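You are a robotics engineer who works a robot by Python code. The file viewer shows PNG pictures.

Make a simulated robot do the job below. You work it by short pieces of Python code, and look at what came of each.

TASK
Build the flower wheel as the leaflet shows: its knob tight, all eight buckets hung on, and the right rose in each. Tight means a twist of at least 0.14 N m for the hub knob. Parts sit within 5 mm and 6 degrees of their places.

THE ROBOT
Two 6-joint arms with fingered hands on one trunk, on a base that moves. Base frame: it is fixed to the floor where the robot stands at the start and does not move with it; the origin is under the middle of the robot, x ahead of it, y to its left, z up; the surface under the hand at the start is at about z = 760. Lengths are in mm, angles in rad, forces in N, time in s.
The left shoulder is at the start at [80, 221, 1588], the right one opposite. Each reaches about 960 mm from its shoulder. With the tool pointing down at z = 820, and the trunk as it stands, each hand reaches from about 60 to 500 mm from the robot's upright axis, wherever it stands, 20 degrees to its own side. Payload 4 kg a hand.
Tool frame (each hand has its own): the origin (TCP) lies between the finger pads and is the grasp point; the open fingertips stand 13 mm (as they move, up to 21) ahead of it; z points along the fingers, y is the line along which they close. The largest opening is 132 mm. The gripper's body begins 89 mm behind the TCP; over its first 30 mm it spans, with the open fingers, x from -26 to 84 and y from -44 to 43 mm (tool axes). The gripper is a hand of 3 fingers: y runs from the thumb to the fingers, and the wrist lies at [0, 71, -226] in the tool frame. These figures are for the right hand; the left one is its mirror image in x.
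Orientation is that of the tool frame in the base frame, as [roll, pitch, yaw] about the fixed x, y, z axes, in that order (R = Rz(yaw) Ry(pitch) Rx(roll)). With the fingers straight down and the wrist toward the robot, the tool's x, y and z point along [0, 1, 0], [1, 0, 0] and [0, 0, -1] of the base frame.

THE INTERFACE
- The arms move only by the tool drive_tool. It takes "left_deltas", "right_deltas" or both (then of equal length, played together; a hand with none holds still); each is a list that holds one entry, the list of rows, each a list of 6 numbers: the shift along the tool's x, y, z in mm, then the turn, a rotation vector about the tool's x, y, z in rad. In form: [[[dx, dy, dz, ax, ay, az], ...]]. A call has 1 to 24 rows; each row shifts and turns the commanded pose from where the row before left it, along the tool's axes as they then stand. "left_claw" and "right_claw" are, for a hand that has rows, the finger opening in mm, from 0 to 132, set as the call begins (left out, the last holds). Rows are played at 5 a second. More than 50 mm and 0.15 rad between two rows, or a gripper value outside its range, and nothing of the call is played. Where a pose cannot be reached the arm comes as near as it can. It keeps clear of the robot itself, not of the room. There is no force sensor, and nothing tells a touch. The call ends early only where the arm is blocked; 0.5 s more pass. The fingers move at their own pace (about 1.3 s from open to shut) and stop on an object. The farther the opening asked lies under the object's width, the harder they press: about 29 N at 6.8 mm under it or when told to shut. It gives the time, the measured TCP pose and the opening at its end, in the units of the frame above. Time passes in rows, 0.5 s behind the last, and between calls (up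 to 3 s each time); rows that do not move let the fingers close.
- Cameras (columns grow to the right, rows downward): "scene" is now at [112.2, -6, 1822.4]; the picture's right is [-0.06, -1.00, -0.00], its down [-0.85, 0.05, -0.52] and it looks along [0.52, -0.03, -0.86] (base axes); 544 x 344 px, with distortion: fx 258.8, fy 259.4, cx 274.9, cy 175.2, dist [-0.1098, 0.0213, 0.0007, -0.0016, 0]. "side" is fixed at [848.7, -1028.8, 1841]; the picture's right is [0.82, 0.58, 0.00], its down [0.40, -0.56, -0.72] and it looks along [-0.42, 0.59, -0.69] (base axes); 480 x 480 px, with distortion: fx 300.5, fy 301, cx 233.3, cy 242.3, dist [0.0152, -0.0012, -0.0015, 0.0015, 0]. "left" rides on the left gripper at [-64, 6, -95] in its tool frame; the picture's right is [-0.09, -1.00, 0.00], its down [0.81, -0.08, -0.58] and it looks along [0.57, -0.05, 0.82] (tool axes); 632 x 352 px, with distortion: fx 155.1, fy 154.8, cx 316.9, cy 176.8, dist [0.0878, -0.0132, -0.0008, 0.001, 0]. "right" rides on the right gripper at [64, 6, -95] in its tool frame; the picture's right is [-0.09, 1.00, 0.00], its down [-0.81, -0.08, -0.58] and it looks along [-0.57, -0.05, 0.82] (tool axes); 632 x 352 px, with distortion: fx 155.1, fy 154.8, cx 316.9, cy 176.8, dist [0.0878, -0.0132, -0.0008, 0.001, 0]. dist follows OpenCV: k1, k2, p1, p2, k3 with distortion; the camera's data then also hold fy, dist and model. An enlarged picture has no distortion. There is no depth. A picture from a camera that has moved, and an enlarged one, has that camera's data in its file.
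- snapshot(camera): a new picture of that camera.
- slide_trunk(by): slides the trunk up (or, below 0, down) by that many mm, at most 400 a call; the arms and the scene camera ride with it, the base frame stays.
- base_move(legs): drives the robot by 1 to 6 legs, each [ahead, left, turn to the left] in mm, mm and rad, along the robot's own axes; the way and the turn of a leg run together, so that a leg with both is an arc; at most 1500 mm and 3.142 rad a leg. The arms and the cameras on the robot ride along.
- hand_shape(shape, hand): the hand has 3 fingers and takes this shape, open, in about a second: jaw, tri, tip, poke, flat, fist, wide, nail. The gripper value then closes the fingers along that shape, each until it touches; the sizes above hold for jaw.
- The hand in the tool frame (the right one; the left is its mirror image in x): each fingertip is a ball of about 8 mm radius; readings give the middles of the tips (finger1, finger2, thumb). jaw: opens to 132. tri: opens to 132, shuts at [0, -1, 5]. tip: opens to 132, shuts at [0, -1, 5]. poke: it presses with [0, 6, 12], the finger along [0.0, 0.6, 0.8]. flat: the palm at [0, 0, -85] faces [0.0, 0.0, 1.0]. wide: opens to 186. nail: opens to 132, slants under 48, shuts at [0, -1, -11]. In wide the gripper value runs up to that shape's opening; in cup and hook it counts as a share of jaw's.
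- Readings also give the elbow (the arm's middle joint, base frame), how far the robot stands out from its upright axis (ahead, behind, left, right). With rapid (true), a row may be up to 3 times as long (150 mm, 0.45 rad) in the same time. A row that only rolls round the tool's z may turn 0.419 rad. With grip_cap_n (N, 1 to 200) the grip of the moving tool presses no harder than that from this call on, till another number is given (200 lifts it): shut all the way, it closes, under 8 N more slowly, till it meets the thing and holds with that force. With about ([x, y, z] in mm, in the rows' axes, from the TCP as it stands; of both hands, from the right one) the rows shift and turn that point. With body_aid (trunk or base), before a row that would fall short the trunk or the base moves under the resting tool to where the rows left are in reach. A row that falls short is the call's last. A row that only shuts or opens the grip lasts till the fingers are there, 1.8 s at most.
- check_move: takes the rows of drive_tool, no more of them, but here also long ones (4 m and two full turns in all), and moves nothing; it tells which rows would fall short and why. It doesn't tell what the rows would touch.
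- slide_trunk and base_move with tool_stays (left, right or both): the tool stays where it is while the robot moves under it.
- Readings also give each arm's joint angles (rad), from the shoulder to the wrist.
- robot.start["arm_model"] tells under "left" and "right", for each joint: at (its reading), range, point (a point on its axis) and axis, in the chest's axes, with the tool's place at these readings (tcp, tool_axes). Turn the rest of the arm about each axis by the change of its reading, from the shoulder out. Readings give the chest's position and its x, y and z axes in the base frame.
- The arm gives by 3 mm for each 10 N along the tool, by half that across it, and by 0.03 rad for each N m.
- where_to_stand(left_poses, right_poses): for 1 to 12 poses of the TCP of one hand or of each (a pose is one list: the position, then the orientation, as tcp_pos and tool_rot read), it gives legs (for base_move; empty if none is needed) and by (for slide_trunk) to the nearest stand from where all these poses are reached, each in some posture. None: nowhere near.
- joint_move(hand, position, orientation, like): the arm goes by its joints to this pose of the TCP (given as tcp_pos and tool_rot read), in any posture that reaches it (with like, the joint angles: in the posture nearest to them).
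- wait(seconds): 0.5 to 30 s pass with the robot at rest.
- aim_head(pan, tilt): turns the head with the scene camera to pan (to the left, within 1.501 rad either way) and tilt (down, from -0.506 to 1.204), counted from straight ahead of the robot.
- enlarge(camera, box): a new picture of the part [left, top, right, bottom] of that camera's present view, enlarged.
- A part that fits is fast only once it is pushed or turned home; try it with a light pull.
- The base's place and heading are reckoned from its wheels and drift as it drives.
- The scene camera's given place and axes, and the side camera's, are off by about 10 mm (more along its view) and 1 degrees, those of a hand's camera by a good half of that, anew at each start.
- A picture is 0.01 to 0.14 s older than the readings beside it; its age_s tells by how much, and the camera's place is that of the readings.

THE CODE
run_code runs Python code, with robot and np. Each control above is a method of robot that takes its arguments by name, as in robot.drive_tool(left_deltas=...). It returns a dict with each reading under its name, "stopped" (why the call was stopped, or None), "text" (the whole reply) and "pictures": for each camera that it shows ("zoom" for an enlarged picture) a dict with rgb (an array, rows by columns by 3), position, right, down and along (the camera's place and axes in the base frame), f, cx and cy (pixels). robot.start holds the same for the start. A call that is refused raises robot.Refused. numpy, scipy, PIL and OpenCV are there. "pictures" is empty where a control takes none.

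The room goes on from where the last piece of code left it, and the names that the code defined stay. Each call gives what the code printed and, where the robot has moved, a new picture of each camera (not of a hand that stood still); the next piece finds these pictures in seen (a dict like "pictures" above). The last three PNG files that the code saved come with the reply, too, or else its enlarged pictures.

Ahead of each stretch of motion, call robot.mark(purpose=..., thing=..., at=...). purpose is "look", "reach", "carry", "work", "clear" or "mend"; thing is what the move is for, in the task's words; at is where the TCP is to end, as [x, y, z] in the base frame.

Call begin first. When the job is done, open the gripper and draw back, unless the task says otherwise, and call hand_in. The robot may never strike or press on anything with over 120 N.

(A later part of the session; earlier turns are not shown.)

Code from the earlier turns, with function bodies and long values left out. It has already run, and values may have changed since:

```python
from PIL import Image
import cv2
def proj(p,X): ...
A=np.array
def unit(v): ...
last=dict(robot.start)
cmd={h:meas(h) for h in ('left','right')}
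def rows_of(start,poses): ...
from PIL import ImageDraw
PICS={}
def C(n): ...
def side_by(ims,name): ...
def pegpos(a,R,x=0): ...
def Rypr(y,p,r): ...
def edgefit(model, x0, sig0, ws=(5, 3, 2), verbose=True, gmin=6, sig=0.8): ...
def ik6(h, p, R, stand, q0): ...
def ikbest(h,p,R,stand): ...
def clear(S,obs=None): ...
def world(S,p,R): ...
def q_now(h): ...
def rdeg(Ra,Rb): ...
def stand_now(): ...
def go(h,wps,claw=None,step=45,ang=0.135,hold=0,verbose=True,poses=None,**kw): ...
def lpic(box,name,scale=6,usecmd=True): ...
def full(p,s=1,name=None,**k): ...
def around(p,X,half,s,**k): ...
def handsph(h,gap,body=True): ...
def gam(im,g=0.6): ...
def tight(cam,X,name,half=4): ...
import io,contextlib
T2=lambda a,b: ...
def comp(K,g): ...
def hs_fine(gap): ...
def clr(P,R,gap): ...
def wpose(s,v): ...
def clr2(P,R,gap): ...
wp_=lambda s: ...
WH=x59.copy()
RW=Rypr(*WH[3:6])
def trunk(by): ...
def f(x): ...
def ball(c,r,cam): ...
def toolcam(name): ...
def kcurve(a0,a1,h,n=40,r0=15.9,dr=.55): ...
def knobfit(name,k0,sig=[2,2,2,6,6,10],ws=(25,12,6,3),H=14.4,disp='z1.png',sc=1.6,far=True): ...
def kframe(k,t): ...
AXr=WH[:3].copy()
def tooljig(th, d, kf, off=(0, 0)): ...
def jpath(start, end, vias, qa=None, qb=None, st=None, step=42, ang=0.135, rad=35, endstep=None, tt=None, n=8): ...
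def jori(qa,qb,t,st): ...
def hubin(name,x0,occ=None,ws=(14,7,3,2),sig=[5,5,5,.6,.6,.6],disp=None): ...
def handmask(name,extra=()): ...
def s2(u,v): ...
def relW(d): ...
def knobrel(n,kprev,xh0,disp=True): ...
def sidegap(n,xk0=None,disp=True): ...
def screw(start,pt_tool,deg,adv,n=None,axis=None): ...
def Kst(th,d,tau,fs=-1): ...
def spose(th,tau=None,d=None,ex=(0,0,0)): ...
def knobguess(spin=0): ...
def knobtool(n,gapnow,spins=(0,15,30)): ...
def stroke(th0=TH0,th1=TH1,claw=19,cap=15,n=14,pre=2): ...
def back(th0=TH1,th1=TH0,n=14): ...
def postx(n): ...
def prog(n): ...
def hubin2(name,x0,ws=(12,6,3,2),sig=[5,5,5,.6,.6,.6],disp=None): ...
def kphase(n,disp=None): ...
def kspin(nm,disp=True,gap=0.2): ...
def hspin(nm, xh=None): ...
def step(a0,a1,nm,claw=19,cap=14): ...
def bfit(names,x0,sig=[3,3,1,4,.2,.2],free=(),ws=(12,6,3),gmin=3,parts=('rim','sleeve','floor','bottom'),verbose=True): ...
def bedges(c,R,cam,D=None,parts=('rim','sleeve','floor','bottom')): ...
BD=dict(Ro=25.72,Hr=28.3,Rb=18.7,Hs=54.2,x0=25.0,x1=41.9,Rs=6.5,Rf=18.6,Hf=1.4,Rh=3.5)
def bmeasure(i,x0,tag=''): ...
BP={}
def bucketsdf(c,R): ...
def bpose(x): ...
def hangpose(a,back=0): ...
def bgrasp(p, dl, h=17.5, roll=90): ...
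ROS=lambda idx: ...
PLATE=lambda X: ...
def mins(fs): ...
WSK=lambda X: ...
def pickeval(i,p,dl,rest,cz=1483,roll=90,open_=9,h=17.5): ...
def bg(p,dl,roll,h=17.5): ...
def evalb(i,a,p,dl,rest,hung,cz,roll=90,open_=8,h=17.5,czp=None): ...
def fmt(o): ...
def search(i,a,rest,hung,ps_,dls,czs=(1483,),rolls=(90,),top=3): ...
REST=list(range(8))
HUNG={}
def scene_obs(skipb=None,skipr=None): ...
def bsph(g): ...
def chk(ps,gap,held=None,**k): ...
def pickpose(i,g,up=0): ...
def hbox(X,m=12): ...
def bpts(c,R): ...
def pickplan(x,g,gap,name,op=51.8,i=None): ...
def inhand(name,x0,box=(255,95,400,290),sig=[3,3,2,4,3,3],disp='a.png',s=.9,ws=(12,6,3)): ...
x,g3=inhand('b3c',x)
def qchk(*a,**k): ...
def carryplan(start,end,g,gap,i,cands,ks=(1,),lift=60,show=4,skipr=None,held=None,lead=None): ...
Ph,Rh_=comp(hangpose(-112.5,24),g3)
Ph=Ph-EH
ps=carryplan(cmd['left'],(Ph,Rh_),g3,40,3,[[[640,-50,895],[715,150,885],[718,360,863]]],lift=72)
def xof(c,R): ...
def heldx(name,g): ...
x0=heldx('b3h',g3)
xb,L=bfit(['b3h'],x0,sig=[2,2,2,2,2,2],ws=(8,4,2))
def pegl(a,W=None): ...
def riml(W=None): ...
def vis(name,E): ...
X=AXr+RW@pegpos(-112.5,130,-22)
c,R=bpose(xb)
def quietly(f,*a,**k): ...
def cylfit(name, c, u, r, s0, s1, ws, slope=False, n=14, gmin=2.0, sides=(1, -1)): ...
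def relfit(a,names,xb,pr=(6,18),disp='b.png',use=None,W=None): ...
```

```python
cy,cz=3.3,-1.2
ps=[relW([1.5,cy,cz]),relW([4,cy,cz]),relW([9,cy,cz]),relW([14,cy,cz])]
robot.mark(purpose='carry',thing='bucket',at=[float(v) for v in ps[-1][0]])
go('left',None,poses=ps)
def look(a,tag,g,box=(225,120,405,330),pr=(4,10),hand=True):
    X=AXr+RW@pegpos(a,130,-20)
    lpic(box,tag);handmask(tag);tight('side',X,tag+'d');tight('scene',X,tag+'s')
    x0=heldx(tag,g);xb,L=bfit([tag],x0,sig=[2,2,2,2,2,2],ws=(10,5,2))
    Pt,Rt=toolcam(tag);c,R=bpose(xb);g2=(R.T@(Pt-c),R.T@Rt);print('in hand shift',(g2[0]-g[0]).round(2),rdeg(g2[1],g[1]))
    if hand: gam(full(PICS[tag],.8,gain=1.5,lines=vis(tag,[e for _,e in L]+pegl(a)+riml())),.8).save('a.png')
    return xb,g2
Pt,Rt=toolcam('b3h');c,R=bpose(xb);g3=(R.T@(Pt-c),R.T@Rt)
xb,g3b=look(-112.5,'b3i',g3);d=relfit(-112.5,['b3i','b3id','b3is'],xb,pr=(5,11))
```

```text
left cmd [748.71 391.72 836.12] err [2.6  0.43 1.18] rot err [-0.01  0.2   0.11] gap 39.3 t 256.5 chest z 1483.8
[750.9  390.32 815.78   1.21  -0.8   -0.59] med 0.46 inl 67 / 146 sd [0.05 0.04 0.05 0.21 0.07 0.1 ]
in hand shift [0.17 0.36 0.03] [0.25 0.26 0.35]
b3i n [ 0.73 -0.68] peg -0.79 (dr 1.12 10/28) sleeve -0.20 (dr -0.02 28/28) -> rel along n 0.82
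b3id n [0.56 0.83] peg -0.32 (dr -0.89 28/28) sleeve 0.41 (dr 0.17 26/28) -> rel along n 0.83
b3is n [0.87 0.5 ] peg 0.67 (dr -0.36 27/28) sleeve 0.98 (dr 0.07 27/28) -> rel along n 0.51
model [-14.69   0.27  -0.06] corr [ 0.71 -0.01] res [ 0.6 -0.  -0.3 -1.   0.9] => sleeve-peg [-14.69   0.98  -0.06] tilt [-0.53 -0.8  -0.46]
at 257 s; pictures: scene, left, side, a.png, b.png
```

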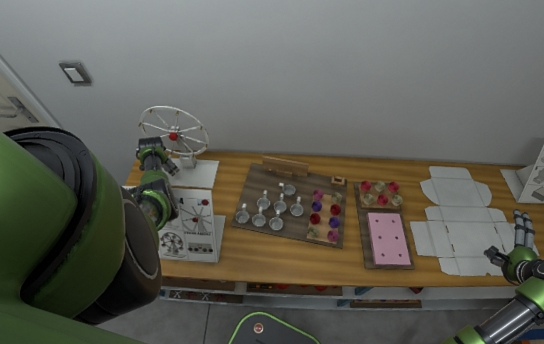

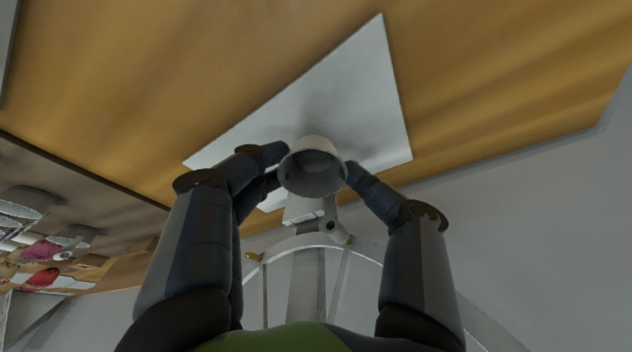

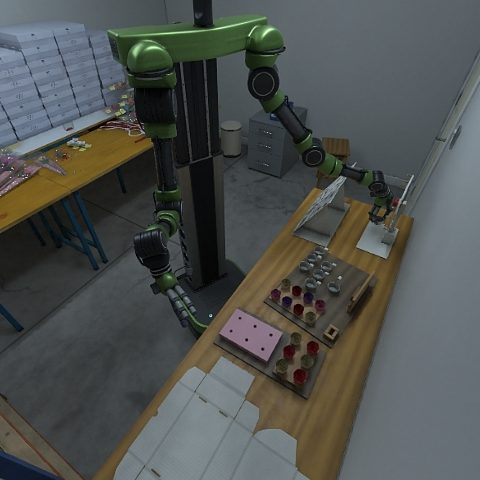

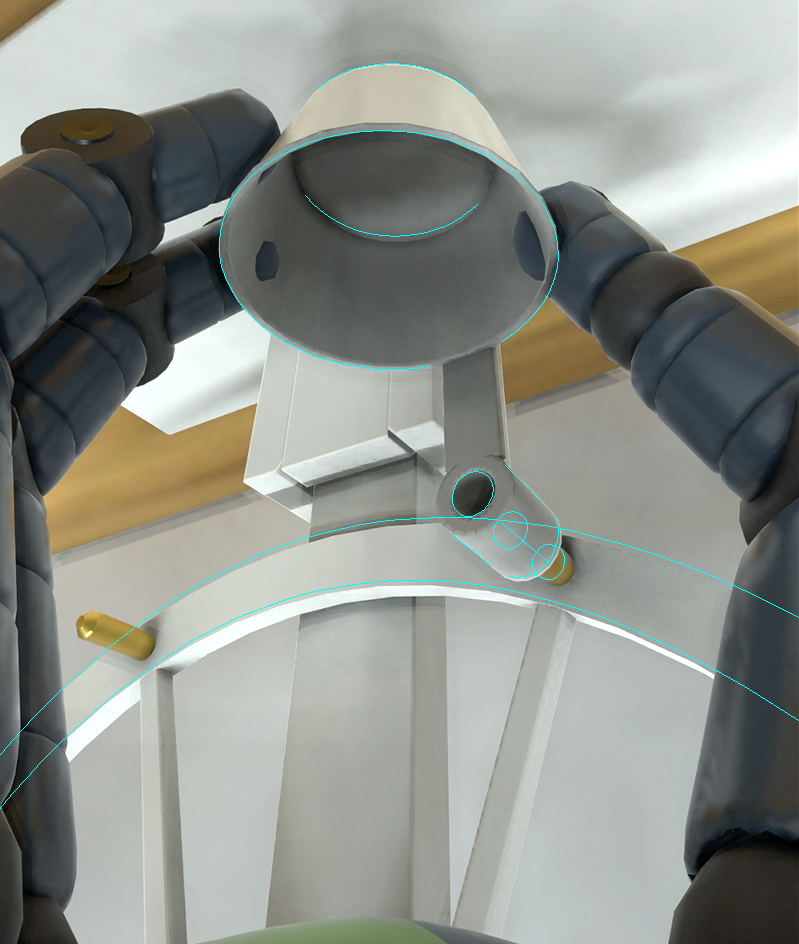

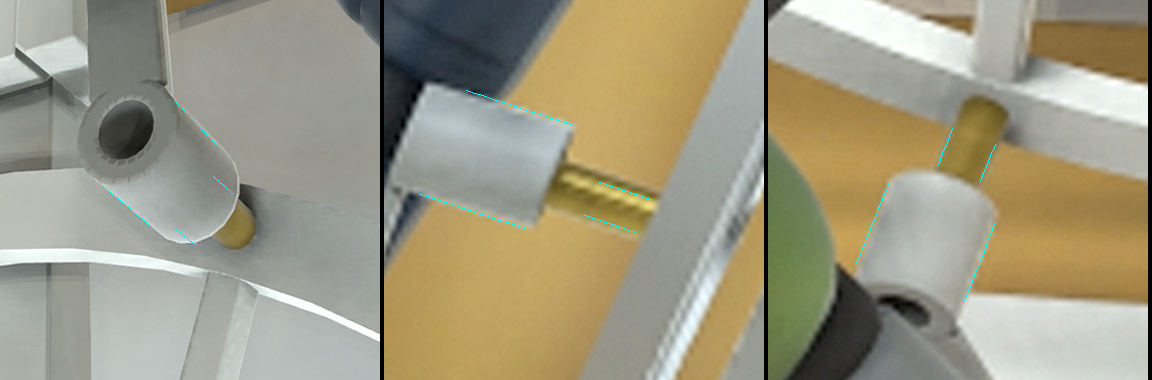

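```python
ps=[relW([5,-.4,0]),relW([10,-.6,0]),relW([13.8,-.6,0])]
robot.mark(purpose='work',thing='bucket',at=[float(v) for v in ps[-1][0]])
go('left',None,poses=ps)
xb,g3c=look(-112.5,'b3j',g3b);d=relfit(-112.5,['b3j','b3jd','b3js'],xb,pr=(5,11))
```

```text
left cmd [762.52 391.52 836.13] err [2.59 0.46 1.07] rot err [0.08 0.14 0.13] gap 39.1 t 257.7 chest z 1483.8
[764.9  390.7  815.8    0.62   0.01  -1.57] med 0.47 inl 68 / 146 sd [0.06 0.04 0.04 0.19 0.07 0.1 ]
in hand shift [-0.55 -0.59 -0.12] [ 1.08 -0.95  0.6 ]
b3j n [ 0.73 -0.68] peg -0.10 (dr -0.02 12/28) sleeve -0.15 (dr -0.01 28/28) -> rel along n 0.93
b3jd n [0.56 0.83] peg -0.62 (dr -0.68 24/28) sleeve 0.51 (dr -0.04 20/28) -> rel along n 1.01
b3js n [0.87 0.5 ] peg 0.08 (dr 0.81 15/28) sleeve 0.71 (dr 0.08 28/28) -> rel along n 0.94
model [ 0.11  0.73 -0.65] corr [0.54 0.69] res [ 0.4  0.6 -0.1 -0.7  0.5] => sleeve-peg [0.11 1.27 0.05] tilt [-1.53 -0.   -1.04]
at 258 s; pictures: scene, left, side, a.png, b.png
```

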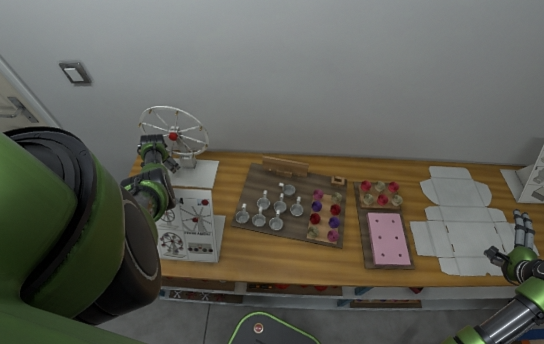

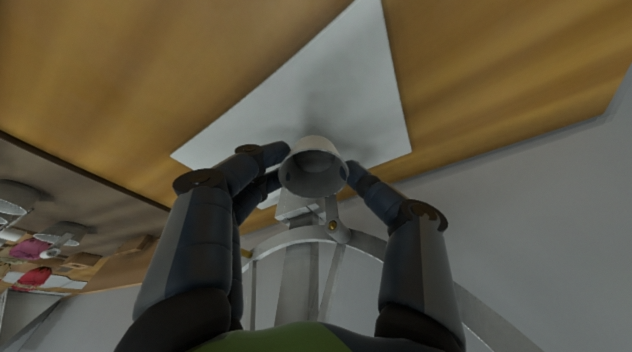

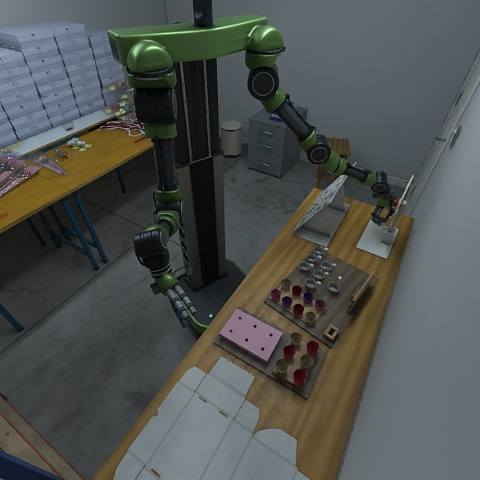

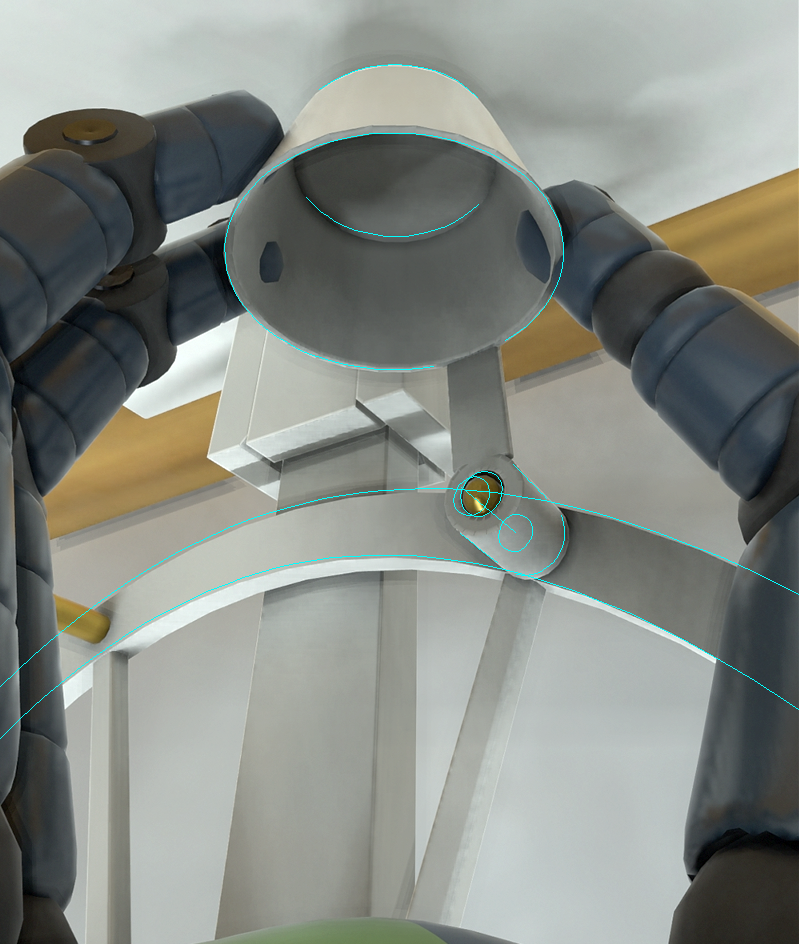

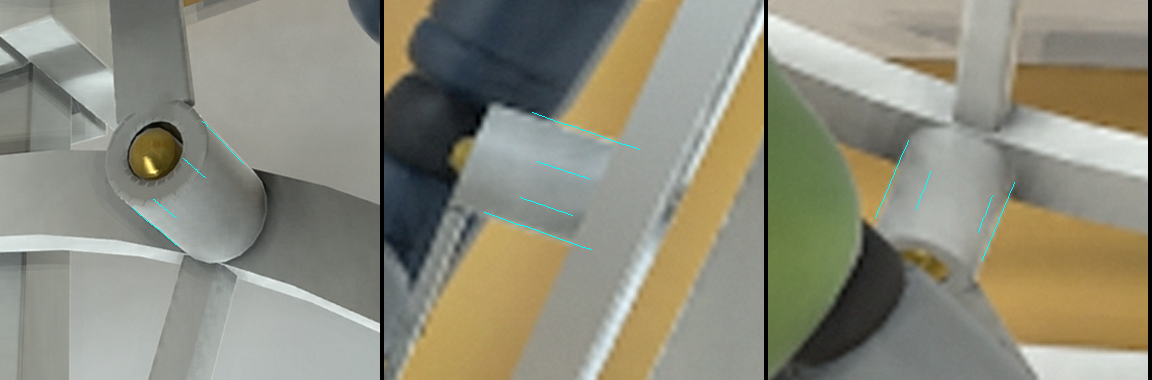

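```python
ps=[relW([-3,0,0]),relW([-6,0,0])]
robot.mark(purpose='work',thing='bucket',at=[float(v) for v in ps[-1][0]])
go('left',None,poses=ps)
xb,g3d=look(-112.5,'b3k',g3c);d=relfit(-112.5,['b3k','b3kd','b3ks'],xb,pr=(5,11))
```

```text
left cmd [756.52 391.35 836.12] err [ 3.28 -0.24  1.18] rot err [0.08 0.14 0.13] gap 39.1 t 258.6 chest z 1483.8
[759.46 389.78 816.58  -0.36   0.47  -1.96] med 0.46 inl 71 / 146 sd [0.06 0.04 0.04 0.16 0.06 0.1 ]
in hand shift [-0.1  -0.15 -0.02] [ 0.36 -0.46  0.93]
b3k n [ 0.74 -0.67] peg 0.58 (dr 0.02 13/28) sleeve -0.06 (dr 0.01 28/28) -> rel along n -0.80
b3kd n [0.56 0.83] peg -0.61 (dr -0.64 16/28) sleeve 0.49 (dr -0.05 21/28) -> rel along n 0.70
b3ks n [0.87 0.5 ] peg 0.03 (dr 1.04 17/28) sleeve 1.29 (dr 0.08 28/28) -> rel along n 0.81
model [-4.91 -0.4  -0.21] corr [0.37 1.29] res [ 0.3  1.1  0.3  0.5 -0.8] => sleeve-peg [-4.91 -0.03  1.08] tilt [-1.92  0.46 -2.02]
at 259 s; pictures: scene, left, side, a.png, b.png
```

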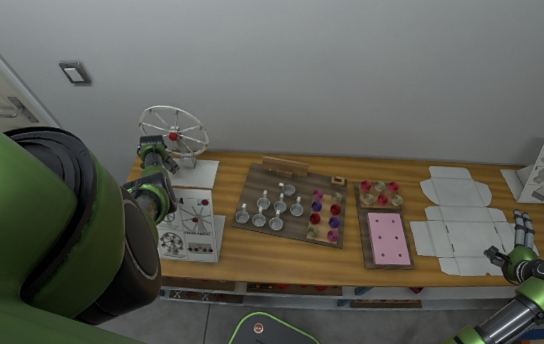

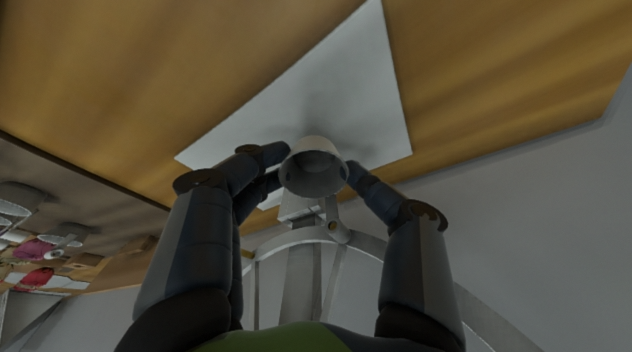

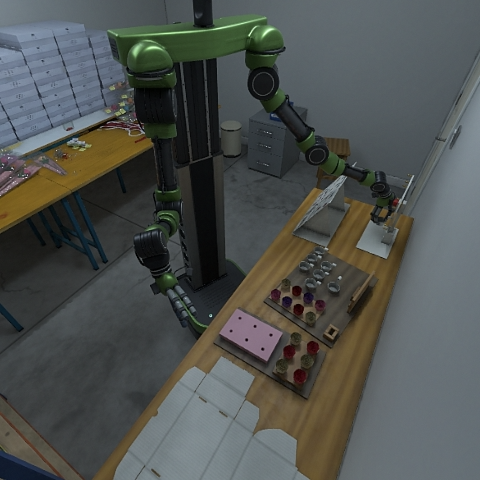

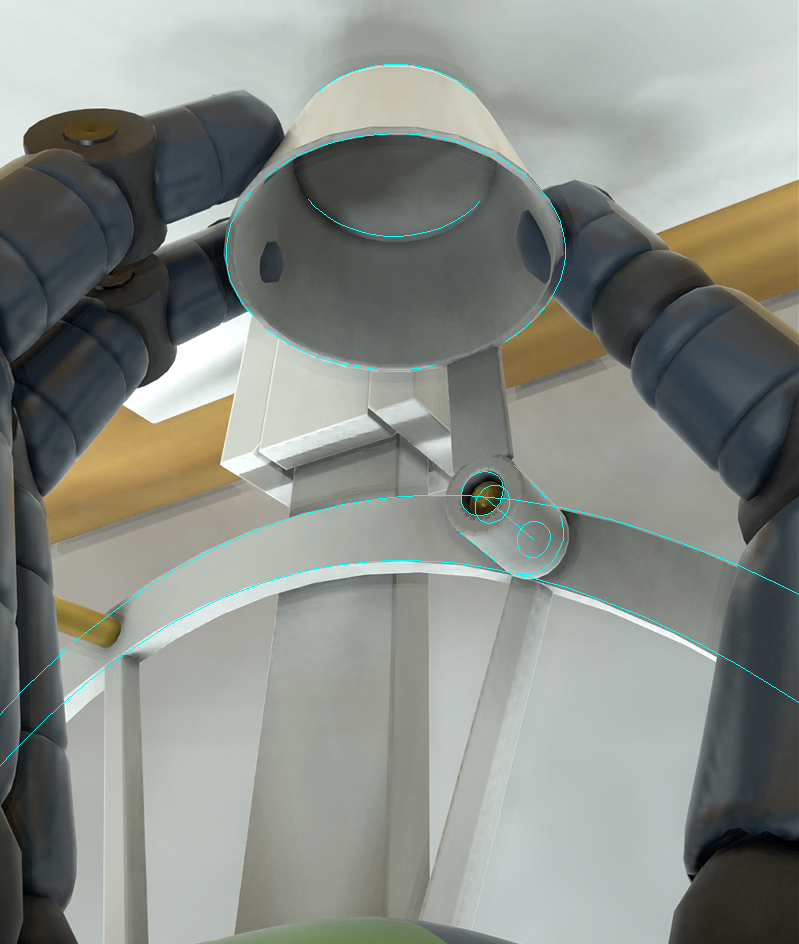

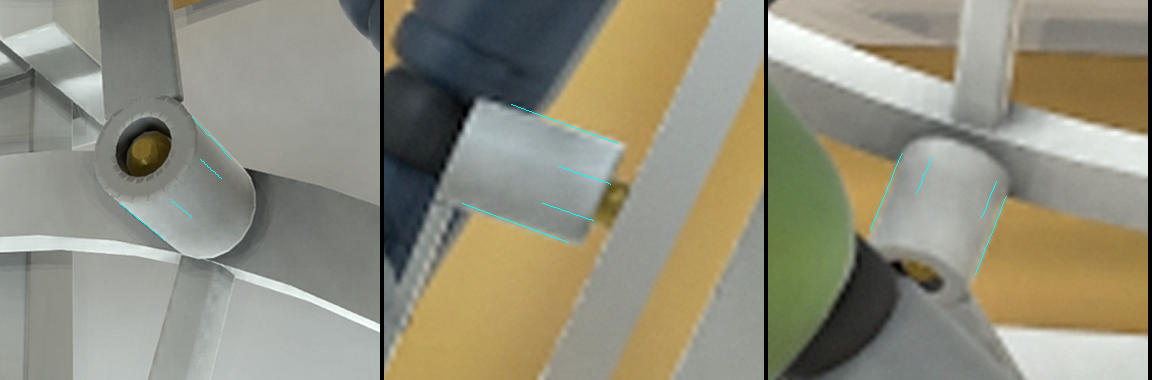

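```python
def strip(nm,a,x0=-50,x1=12,h=11,s=16,gain=1.3):
    # picture resampled in the plane through the peg's axis, facing the camera
    c=C(nm);Pg=AXr+RW@pegpos(a,130,0);u=RW[:,0];v=c['position']-Pg;v=unit(v-(v@u)*u);n=np.cross(v,u);n*=np.sign(n[2])
    xs=np.arange(x0,x1,1/s);ys=np.arange(h,-h,-1/s);X=Pg+xs[None,:,None]*u+ys[:,None,None]*n
    uv=proj(c,X.reshape(-1,3)).reshape(len(ys),len(xs),2).astype(np.float32)
    im=Image.fromarray(np.clip(cv2.remap(np.ascontiguousarray(PICS[nm]['rgb']),uv[...,0],uv[...,1],cv2.INTER_CUBIC)*float(gain),0,255).astype(np.uint8));d=ImageDraw.Draw(im)
    for t in range(x0,x1):
        d.line([(t-x0)*s,0,(t-x0)*s,14 if t%5==0 else 6],fill=(0,255,255))
        if t%5==0: d.text(((t-x0)*s+2,14),str(t),fill=(0,255,255))
    return im
Image.fromarray(np.vstack([A(strip(n,-112.5,h=8)) for n in('b3hd','b3id','b3jd','b3kd')])).save('a.png')
tight('side',AXr+RW@pegpos(112.5,130,-10),'pg1');tight('side',AXr+RW@pegpos(22.5,130,-10),'pg2');tight('side',AXr+RW@pegpos(-22.5,130,-10),'pg3')
Image.fromarray(np.vstack([A(strip(n,a,h=8)) for n,a in(('pg1',112.5),('pg2',22.5),('pg3',-22.5))])).save('b.png')
```

```text
at 259 s; pictures: a.png, b.png
```

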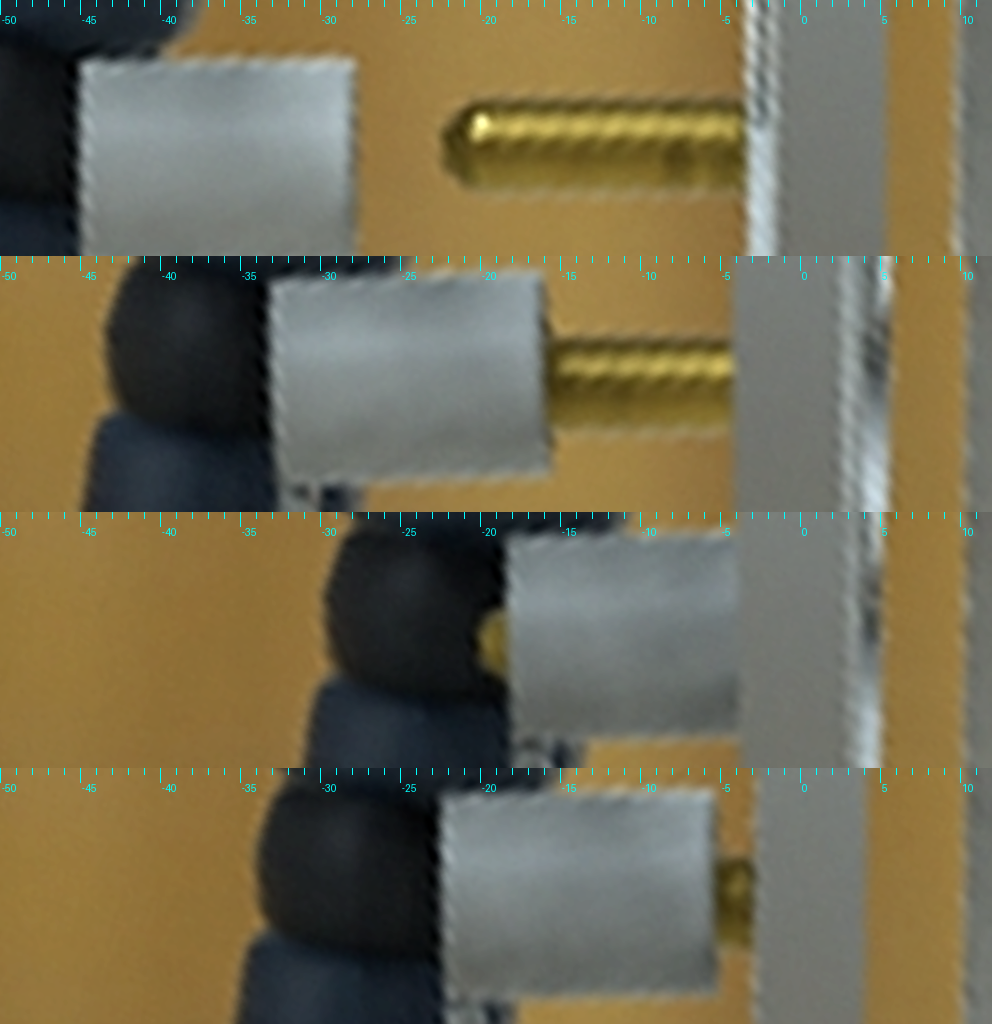

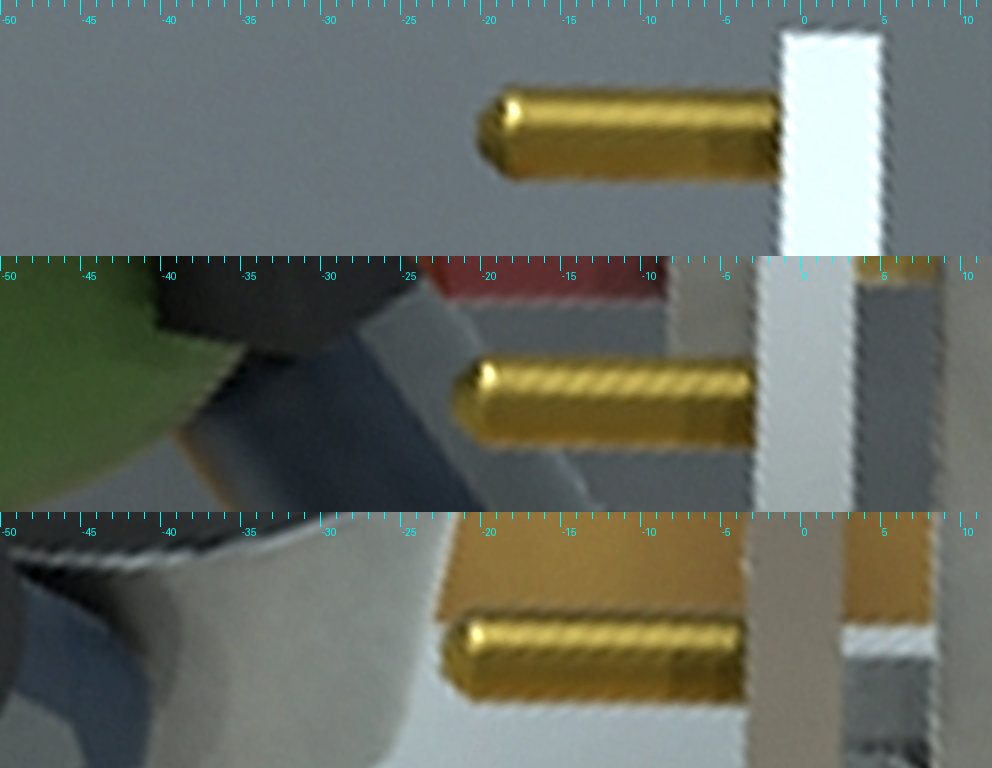

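```python
HUNG[-112.5]=hangpose(-112.5)
def awayplan(start,end,gap,cands,i=None,ks=(1,),rise=(12,27),show=3,skipr=None,d=None):
    P,R=start;d=-unit(R[:,2]+[0,0,-1.]) if d is None else d;res=[];qe=ikbest('left',*end,stand_now())[0]
    w=[(P+d*u,R) for u in rise];qa=ik6('left',*w[-1],stand_now(),q_now('left'))[0]
    for v in cands:
        for k in ks:
            ps=w+jpath(w[-1],end,[w[-1][0]+RW@A(v[0],float)]+[A(u,float) for u in v[1:]],qa=qa,qb=qe,step=45,ang=.143,tt=lambda t:np.clip((t-.03)/.94,0,1)**k)
            ww,m,mh=qchk(ps[len(rise):-2],gap)
            s=min([vv[0]/(1.5 if kk=='leaflet' else 1) for kk,vv in m.items()])-100*(ww>.5)-.2*len(ps)
            res.append((s,v,k,ps))
    res.sort(key=lambda t:-t[0])
    for s,v,k,ps in res[:show]: print('%.0f'%s,A(v).round().tolist(),k,end=' ');chk(ps,gap,skipb=i,skipr=skipr)
    return res[0][3]
G6,GAP6=bg(68,28,84);print(GAP6,fmt(evalb(6,-67.5,68,28,REST,[-112.5],1483,84,open_=11)))
r=search(6,-67.5,REST,[-112.5],(62,68,74,80),(15,22,28,35),rolls=(84,90),top=4)
```

```text
43.77262775657129 oth 6 ros 4 strap 7 lf 35 lfb 18 lf0 228 wh 8 hung 33 ext0 700 ext 701 q0 [-0.3  0.5  0.7 -0.5 -1.7 -0.2] q [ 0.6  0.6  0.7 -0.8 -1.3 -0.8]
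B6->-67.5 s 1.17 (68, 28, 84, 1483) oth 7 ros 5 strap 5 lf 35 lfb 18 lf0 228 wh 8 hung 34 ext0 700 ext 701 q0 [-0.3  0.5  0.7 -0.5 -1.7 -0.2] q [ 0.6  0.6  0.7 -0.8 -1.3 -0.8]
B6->-67.5 s 0.68 (68, 35, 90, 1483) oth 8 ros 3 strap 5 lf 40 lfb 17 lf0 236 wh 8 hung 35 ext0 710 ext 707 q0 [-0.3  0.5  0.6 -0.5 -1.7 -0.1] q [ 0.6  0.6  0.6 -0.8 -1.3 -0.8]
B6->-67.5 s 0.68 (62, 28, 84, 1483) oth 7 ros 4 strap 5 lf 18 lfb 10 lf0 234 wh 11 hung 34 ext0 699 ext 691 q0 [-0.4  0.5  0.7 -0.6 -1.7 -0.1] q [ 0.6  0.5  0.8 -0.8 -1.3 -0.7]
B6->-67.5 s 0.67 (62, 35, 90, 1483) oth 8 ros 3 strap 4 lf 21 lfb 10 lf0 245 wh 11 hung 36 ext0 711 ext 699 q0 [-0.4  0.5  0.5 -0.6 -1.7 -0. ] q [ 0.5  0.5  0.7 -0.9 -1.3 -0.7]
at 259 s; pictures: none, as the robot has not moved
```

```python
ps=[relW([3,0,-.3]),relW([5.5,0,-.3])]
robot.mark(purpose='work',thing='bucket',at=[float(v) for v in ps[-1][0]])
go('left',None,poses=ps)
robot.mark(purpose='clear',thing='bucket',at=[float(v) for v in ps[-1][0]])
go('left',None,poses=[cmd['left']],claw=54)
xb,_=look(-112.5,'b3l',g3d);strip('b3ld',-112.5).save('b.png')
Pp,Rp=pickpose(6,G6,32)
c=[[o,[x1,150,z1],[660,-80,900]] for o in([-12,-20,12],[-20,-10,5],[-6,-30,25]) for x1,z1 in((725,890),(740,900),(715,880))]
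ps=awayplan(cmd['left'],(Pp,Rp),54,c,i=6,ks=(1,1.4))
```

```text
left cmd [762.02 391.51 835.83] err [2.7  1.58 1.27] rot err [0.08 0.14 0.13] gap 39.0 t 259.5 chest z 1483.8
left cmd [762.02 391.51 835.83] err [2.8  1.58 1.37] rot err [0.08 0.14 0.13] gap 53.6 t 260.7 chest z 1483.8
[765.28 392.45 815.47  -2.01  -1.55  -0.62] med 0.53 inl 60 / 146 sd [0.08 0.05 0.06 0.1  0.09 0.08]
in hand shift [ 0.56 -0.99  0.38] [-1.33  1.95  1.72]
9 [[-20, -10, 5], [725, 150, 890], [660, -80, 900]] 1.4 n 16 e 0.0 ext 703 dq 0.27 q5 -1.88 | wheel 3@0 board 38@15 buckets 18@14 roses 11@15 hung 0@0 | held:  | q [-0.4  0.4  0.9 -0.5 -1.8 -0.2]
8 [[-20, -10, 5], [740, 150, 900], [660, -80, 900]] 1 n 16 e 0.0 ext 703 dq 0.25 q5 -1.90 | wheel 3@0 board 38@15 buckets 18@14 roses 11@15 hung 0@0 | held:  | q [-0.4  0.4  0.9 -0.5 -1.8 -0.2]
8 [[-20, -10, 5], [740, 150, 900], [660, -80, 900]] 1.4 n 16 e 0.0 ext 703 dq 0.27 q5 -1.88 | wheel 3@0 board 38@15 buckets 18@14 roses 11@15 hung 0@0 | held:  | q [-0.4  0.4  0.9 -0.5 -1.8 -0.2]
at 261 s; pictures: scene, left, side, a.png, b.png
```

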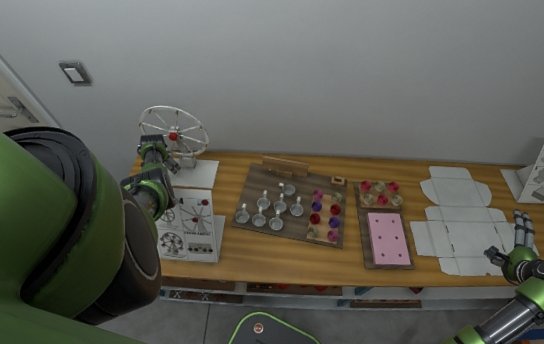

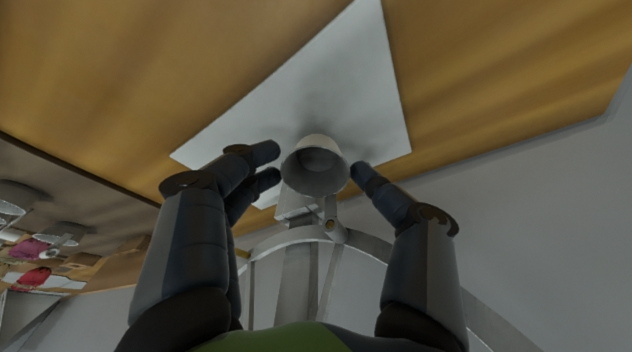

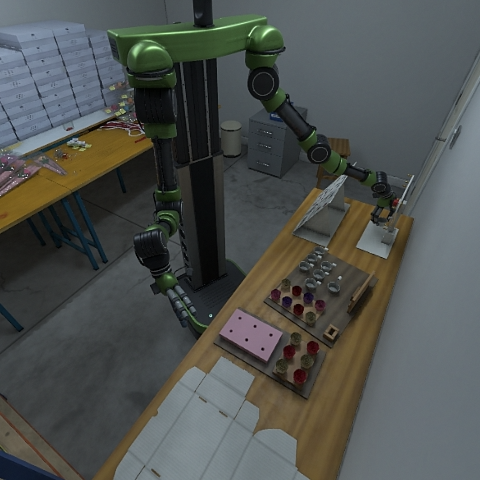

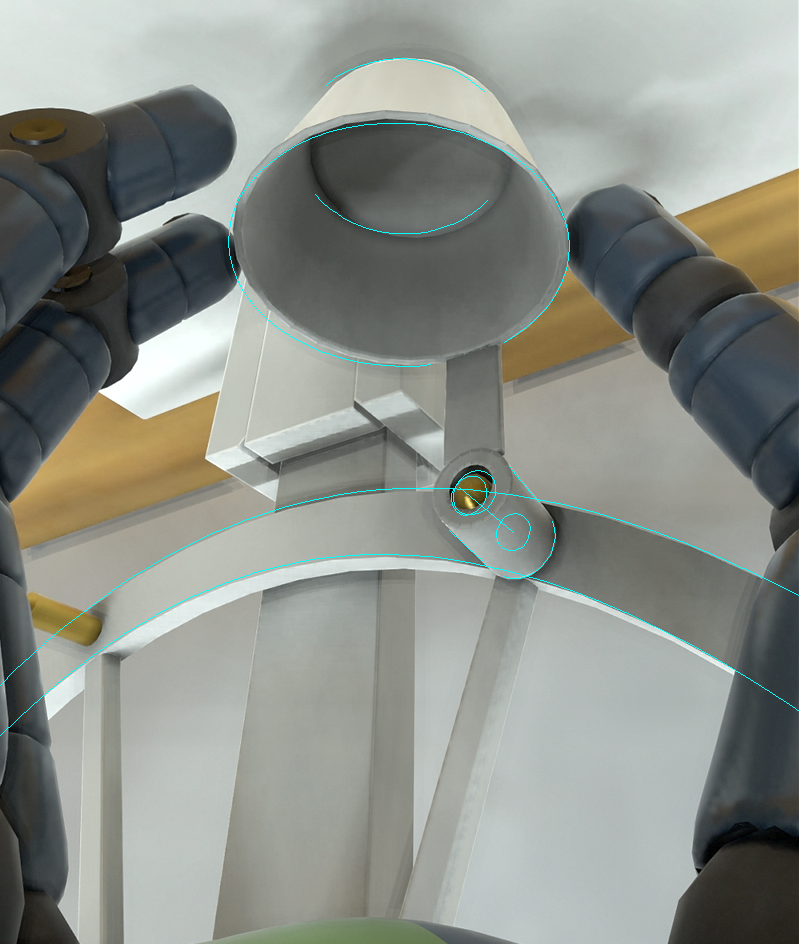

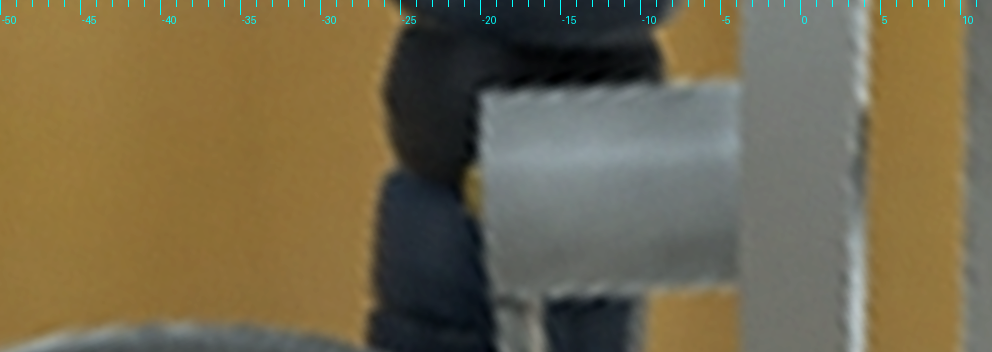

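```python
xb,L=bfit(['b3l'],xb,sig=[2,2,2,2,2,2],ws=(14,6,3,2));print(hangpose(-112.5)[0])
def riseplan(name,xb,gap,ds):
    Pt,Rt=toolcam(name);H=handsph('left',gap);own=bucketsdf(*bpose(xb));hg=mins([bucketsdf(*v) for k,v in HUNG.items() if np.linalg.norm(v[0]-xb[:3])>20]+[lambda X:X[:,0]*0+99])
    for d in ds:
        d=unit(A(d,float));print(d.round(2),[tuple(int(round(v)) for v in clear(world(H,Pt+u*d,Rt),{'o':own,'w':WSK,'h':hg}).values()) for u in(0,5,10,15,20,25,30,40)],'min own %.1f'%min(clear(world(H,Pt+u*d,Rt),{'o':own})['o'] for u in range(0,30,2)))
R=cmd['left'][1]
riseplan('b3l',xb,54,[[0,0,1],-unit(R[:,2]+[0,0,-1.]),-R[:,2],[-.3,.2,1],[-.5,.35,1]])
```

```text
[767.41 392.56 813.87   1.07  -4.63   1.19] med 0.73 inl 63 / 146 sd [0.07 0.05 0.05 0.11 0.08 0.07]
[761.83 390.6  816.42]
[0. 0. 1.] [(3, 4, 57), (2, 2, 57), (1, 2, 57), (2, 1, 57), (5, 1, 57), (9, 1, 57), (13, 1, 57), (14, 2, 57)] min own 1.2
[-0.08  0.05  1.  ] [(3, 4, 57), (2, 3, 57), (1, 2, 57), (2, 3, 57), (5, 3, 57), (9, 3, 57), (13, 4, 57), (17, 5, 57)] min own 1.2
[-0.16  0.1   0.98] [(3, 4, 57), (2, 3, 57), (1, 3, 57), (2, 4, 57), (5, 5, 57), (9, 5, 57), (13, 6, 57), (19, 8, 57)] min own 1.1
[-0.28  0.19  0.94] [(3, 4, 57), (2, 4, 57), (1, 5, 57), (2, 6, 57), (5, 7, 57), (8, 8, 57), (12, 10, 57), (21, 8, 57)] min own 1.2
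[-0.43  0.3   0.85] [(3, 4, 57), (2, 5, 57), (2, 6, 57), (2, 8, 57), (4, 10, 57), (8, 12, 57), (12, 14, 57), (20, 11, 57)] min own 1.7
at 261 s; pictures: none, as the robot has not moved
```

```python
HUNG[-112.5]=bpose(xb)
c=[[o,[x1,150,z1],[660,-80,900]] for o in([-22,-10,8],[-28,-20,8]) for x1,z1 in((725,890),(740,900))]
ps=awayplan(cmd['left'],(Pp,Rp),54,c,i=6,ks=(1,1.4),d=unit(A([-.43,.3,.85])),rise=(12,30),show=1)
robot.mark(purpose='reach',thing='bucket',at=[float(v) for v in Pp])
go('left',None,poses=ps)
def prefit(i,tag,g,gap,op=54.5):
    c,R=bpose(BP[i]);lpic(hbox(bpts(c,R),8),tag);handmask(tag)
    x,L=bfit([tag],BP[i],sig=[3,3,1,4,.2,.2]);print('shift',(x-BP[i]).round(1))
    gam(full(PICS[tag],1,gain=1.3,lines=[e for _,e in L]),.8).save('a.png')
    return x,pickplan(x,g,gap,tag,op=op,i=i)
x6,pp=prefit(6,'b6p',G6,GAP6)
tight('side',AXr+RW@pegpos(-112.5,130,-20),'h1');strip('h1',-112.5).save('b.png')
```

```text
13 [[-22, -10, 8], [725, 150, 890], [660, -80, 900]] 1.4 n 16 e 0.0 ext 703 dq 0.28 q5 -1.88 | wheel 7@0 board 38@15 buckets 19@14 roses 11@15 hung 2@0 | held:  | q [-0.4  0.4  0.9 -0.5 -1.8 -0.2]
left cmd [ 628.69 -160.69  821.29] err [ 4.58  1.04 -1.09] rot err [0.05 0.21 0.03] gap 53.9 t 265.3 chest z 1483.2
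[ 634.87 -157.77  769.1    -5.96   -0.32    0.07] med 0.26 inl 132 / 146 sd [0.05 0.03 0.04 0.09 0.05 0.05]
shift [-1.   1.2  1.6 -0.2 -0.3  0.1]
own/oth/ros [(24, 6.3, 13.7, 9.5), (18, 2.9, 9.7, 8.5), (12, 2.3, 6.9, 6.7), (6, 2.8, 6.1, 6.1), (0, 4.1, 5.6, 5.5)]
at 265 s; pictures: scene, left, side, a.png, b.png
```

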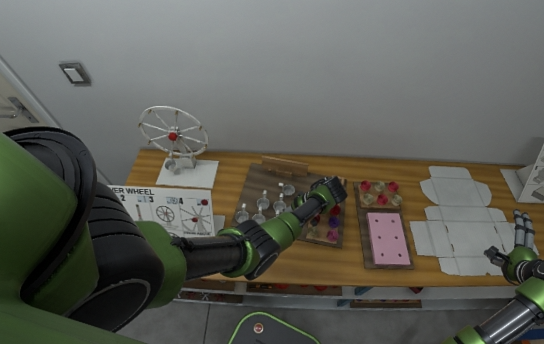

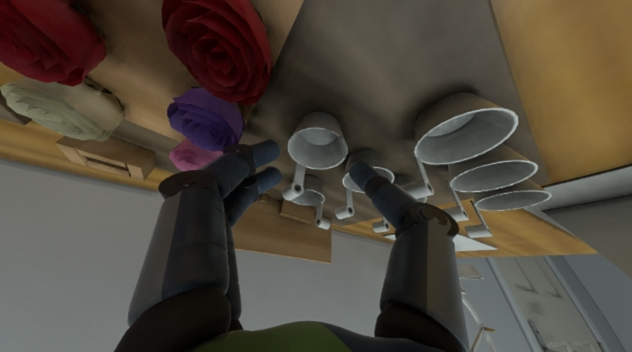

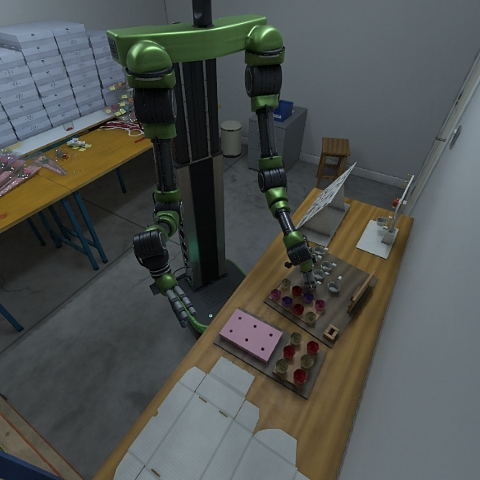

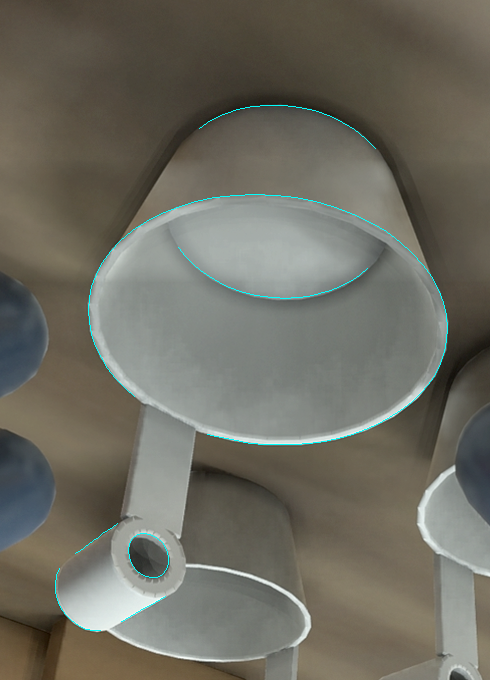

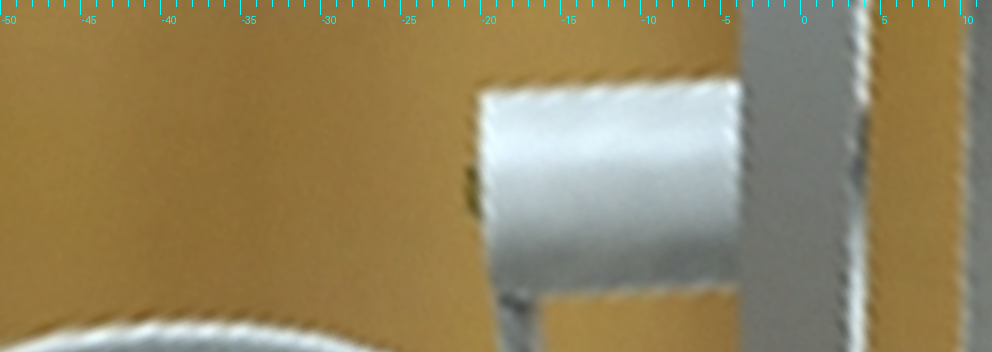

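```python
def dopick(i,x,pp,g,tag,dz=-1.):
    o=A([0,0,dz]);robot.mark(purpose='reach',thing='bucket',at=[float(v) for v in pp[1][0]+o])
    mid=((cmd['left'][0]+pp[0][0])/2,pp[0][1])
    go('left',None,poses=[mid,(pp[0][0]+o/2,pp[0][1]),(pp[1][0]+o,pp[1][1])])
    c,R=bpose(x);box=hbox(bpts(c,R),10)
    x2,g2=inhand(tag+'g',x,box=box,sig=[3,3,1,4,.2,.2],disp='b.png');e=g2[0]-g[0];print('tool-ideal',e.round(1),rdeg(g2[1],g[1]))
    if np.linalg.norm(e[:2])>3 or abs(e[2])>3: print('NOT CLOSED');return x2,g2
    go('left',None,poses=[cmd['left']],claw=30,grip_cap_n=8)
    x3,g3=inhand(tag+'c',x2,box=box);print('grasp-ideal',(g3[0]-g[0]).round(1),rdeg(g3[1],g[1]),last['left_fingertips'])
    return x3,g3
x6,g6=dopick(6,x6,pp,G6,'b6')
Ph,Rh_=comp(hangpose(-67.5,24),g6);Ph=Ph-A([2.2,0,.8]);print(Ph);chk([(Ph,Rh_)],40,held=bsph(g6))
c=[[[x0,-80,900],[x1,100,z1],[x2,y2,z2]] for x0 in(680,) for x1,z1 in((725,885),(740,890)) for x2,y2,z2 in((735,250,850),(728,265,860),(732,240,865))]
ps=carryplan(cmd['left'],(Ph,Rh_),g6,40,6,c,ks=(1,1.3),lift=72,show=2)
```

```text
left cmd [ 632.43 -156.88  791.38] err [ 2.34 -2.48  0.32] rot err [0.16 0.33 0.19] gap 53.9 t 266.5 chest z 1483.2
[ 635.12 -157.59  768.62   -6.09   -0.48    0.24] med 0.46 inl 109 / 146 sd [0.07 0.04 0.04 0.07 0.05 0.05]
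tool-ideal [-0.9 -1.9  0.6] [-0.14  0.81  0.34]
left cmd [ 632.43 -156.88  791.38] err [ 1.84 -2.57  0.32] rot err [0.02 0.26 0.24] gap 40.2 t 267.9 chest z 1483.2
[ 635.52 -157.94  769.18   -6.23   -1.52    1.08] med 0.47 inl 94 / 146 sd [0.08 0.05 0.04 0.11 0.06 0.06]
grasp-ideal [-1.2 -1.4  0.1] [-1.06  1.82  0.49] [[-12.6, 28.3, 4.8], [12.1, 28.4, 5.8], [0.3, -28.4, 4.3]]
[738.12 290.49 838.17]
n 1 e 0.0 ext 686 dq 0.93 q5 -1.38 | leaflet 23@0 wheel 26@0 | held: wheel 5@0 | q [ 0.6  0.5  0.8 -0.8 -1.4 -0.9]
17 [[680, -80, 900], [725, 100, 885], [728, 265, 860]] 1 n 15 e 0.0 ext 692 dq 0.18 q5 -1.97 | leaflet 22@13 wheel 26@14 board 16@0 buckets 9@0 roses 10@0 | held: wheel 5@14 board 9@0 buckets 13@0 roses 35@1 | q [ 0.6  0.5  0.8 -0.8 -1.4 -0.9]
17 [[680, -80, 900], [725, 100, 885], [728, 265, 860]] 1.3 n 15 e 0.0 ext 692 dq 0.18 q5 -1.96 | leaflet 22@13 wheel 26@14 board 16@0 buckets 9@0 roses 10@0 | held: wheel 5@14 board 9@0 buckets 13@0 roses 35@1 | q [ 0.6  0.5  0.8 -0.8 -1.4 -0.9]
at 268 s; pictures: scene, left, side, b.png, a.png
```

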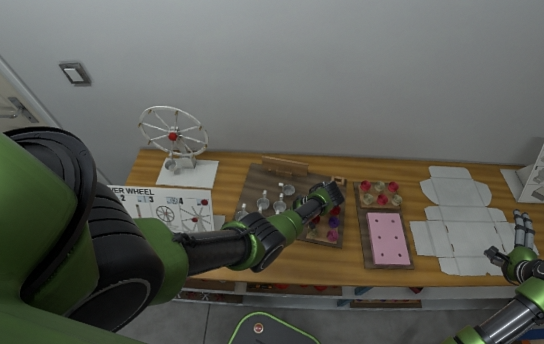

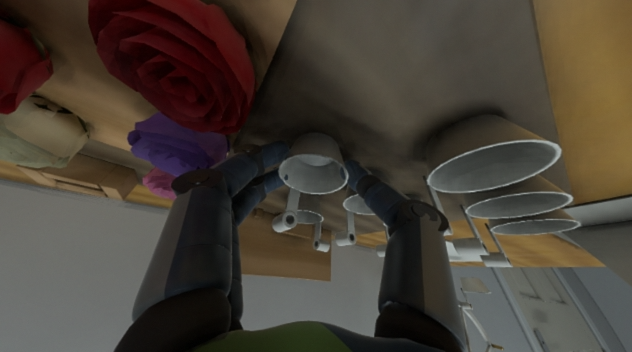

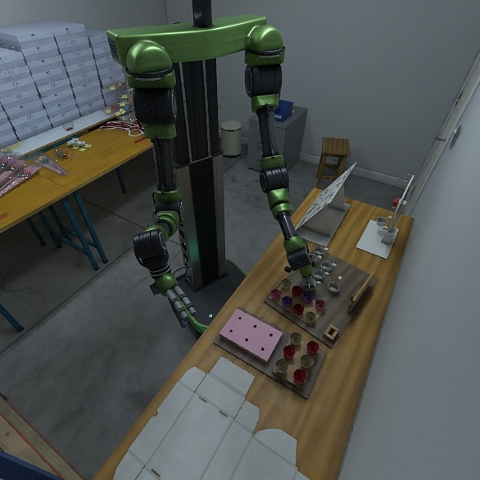

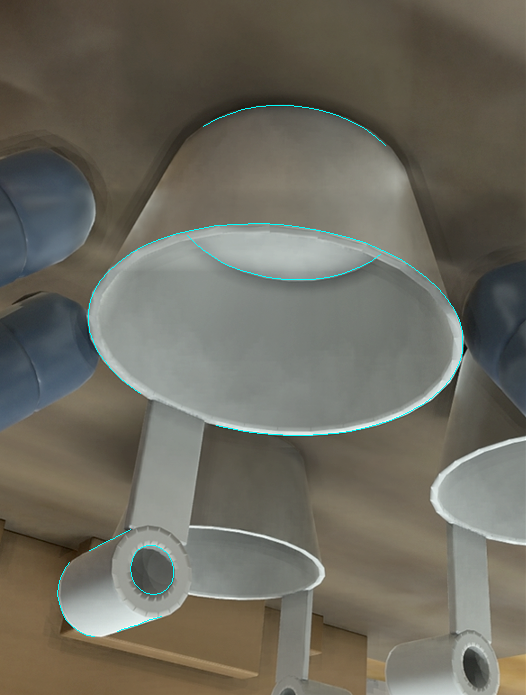

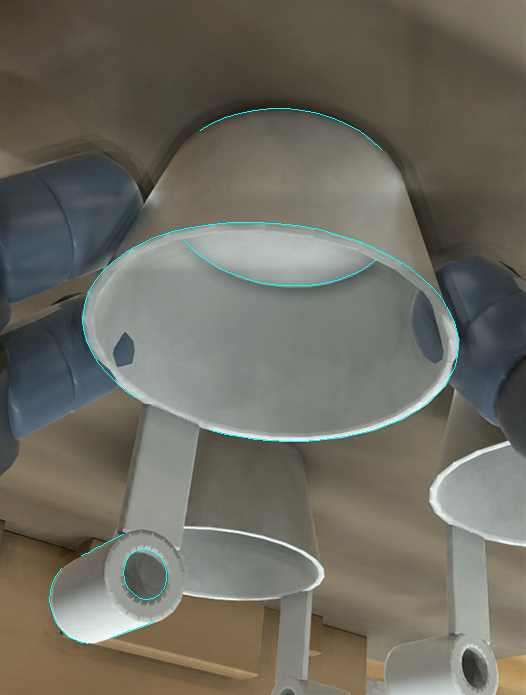

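```python
ps=carryplan(cmd['left'],(Ph,Rh_),g6,40,6,[[[680,-85,885],[725,100,882],[730,262,858]]],ks=(.8,1),lift=62,show=2)
def cm(ps):
    t=robot.check_move(left_deltas=[rows_of(cmd['left'],ps)])['text'];print(t[:200]);return t
t=cm(ps)
```

```text
17 [[680, -85, 885], [725, 100, 882], [730, 262, 858]] 0.8 n 15 e 0.0 ext 692 dq 0.16 q5 -1.94 | leaflet 22@13 wheel 26@14 board 16@0 buckets 9@0 roses 10@0 | held: wheel 5@14 board 9@0 buckets 13@0 roses 35@1 | q [ 0.6  0.5  0.8 -0.8 -1.4 -0.9]
17 [[680, -85, 885], [725, 100, 882], [730, 262, 858]] 1 n 15 e 0.0 ext 692 dq 0.16 q5 -1.93 | leaflet 22@13 wheel 26@14 board 16@0 buckets 9@0 roses 10@0 | held: wheel 5@14 board 9@0 buckets 13@0 roses 35@1 | q [ 0.6  0.5  0.8 -0.8 -1.4 -0.9]
every row is in reach
left fingertips at the last pose, as now bent (base frame): [[748.0, 266.0, 831.0], [766.0, 279.0, 839.0], [723.0, 318.0, 834.0]]
at 268 s; pictures: scene, side
```

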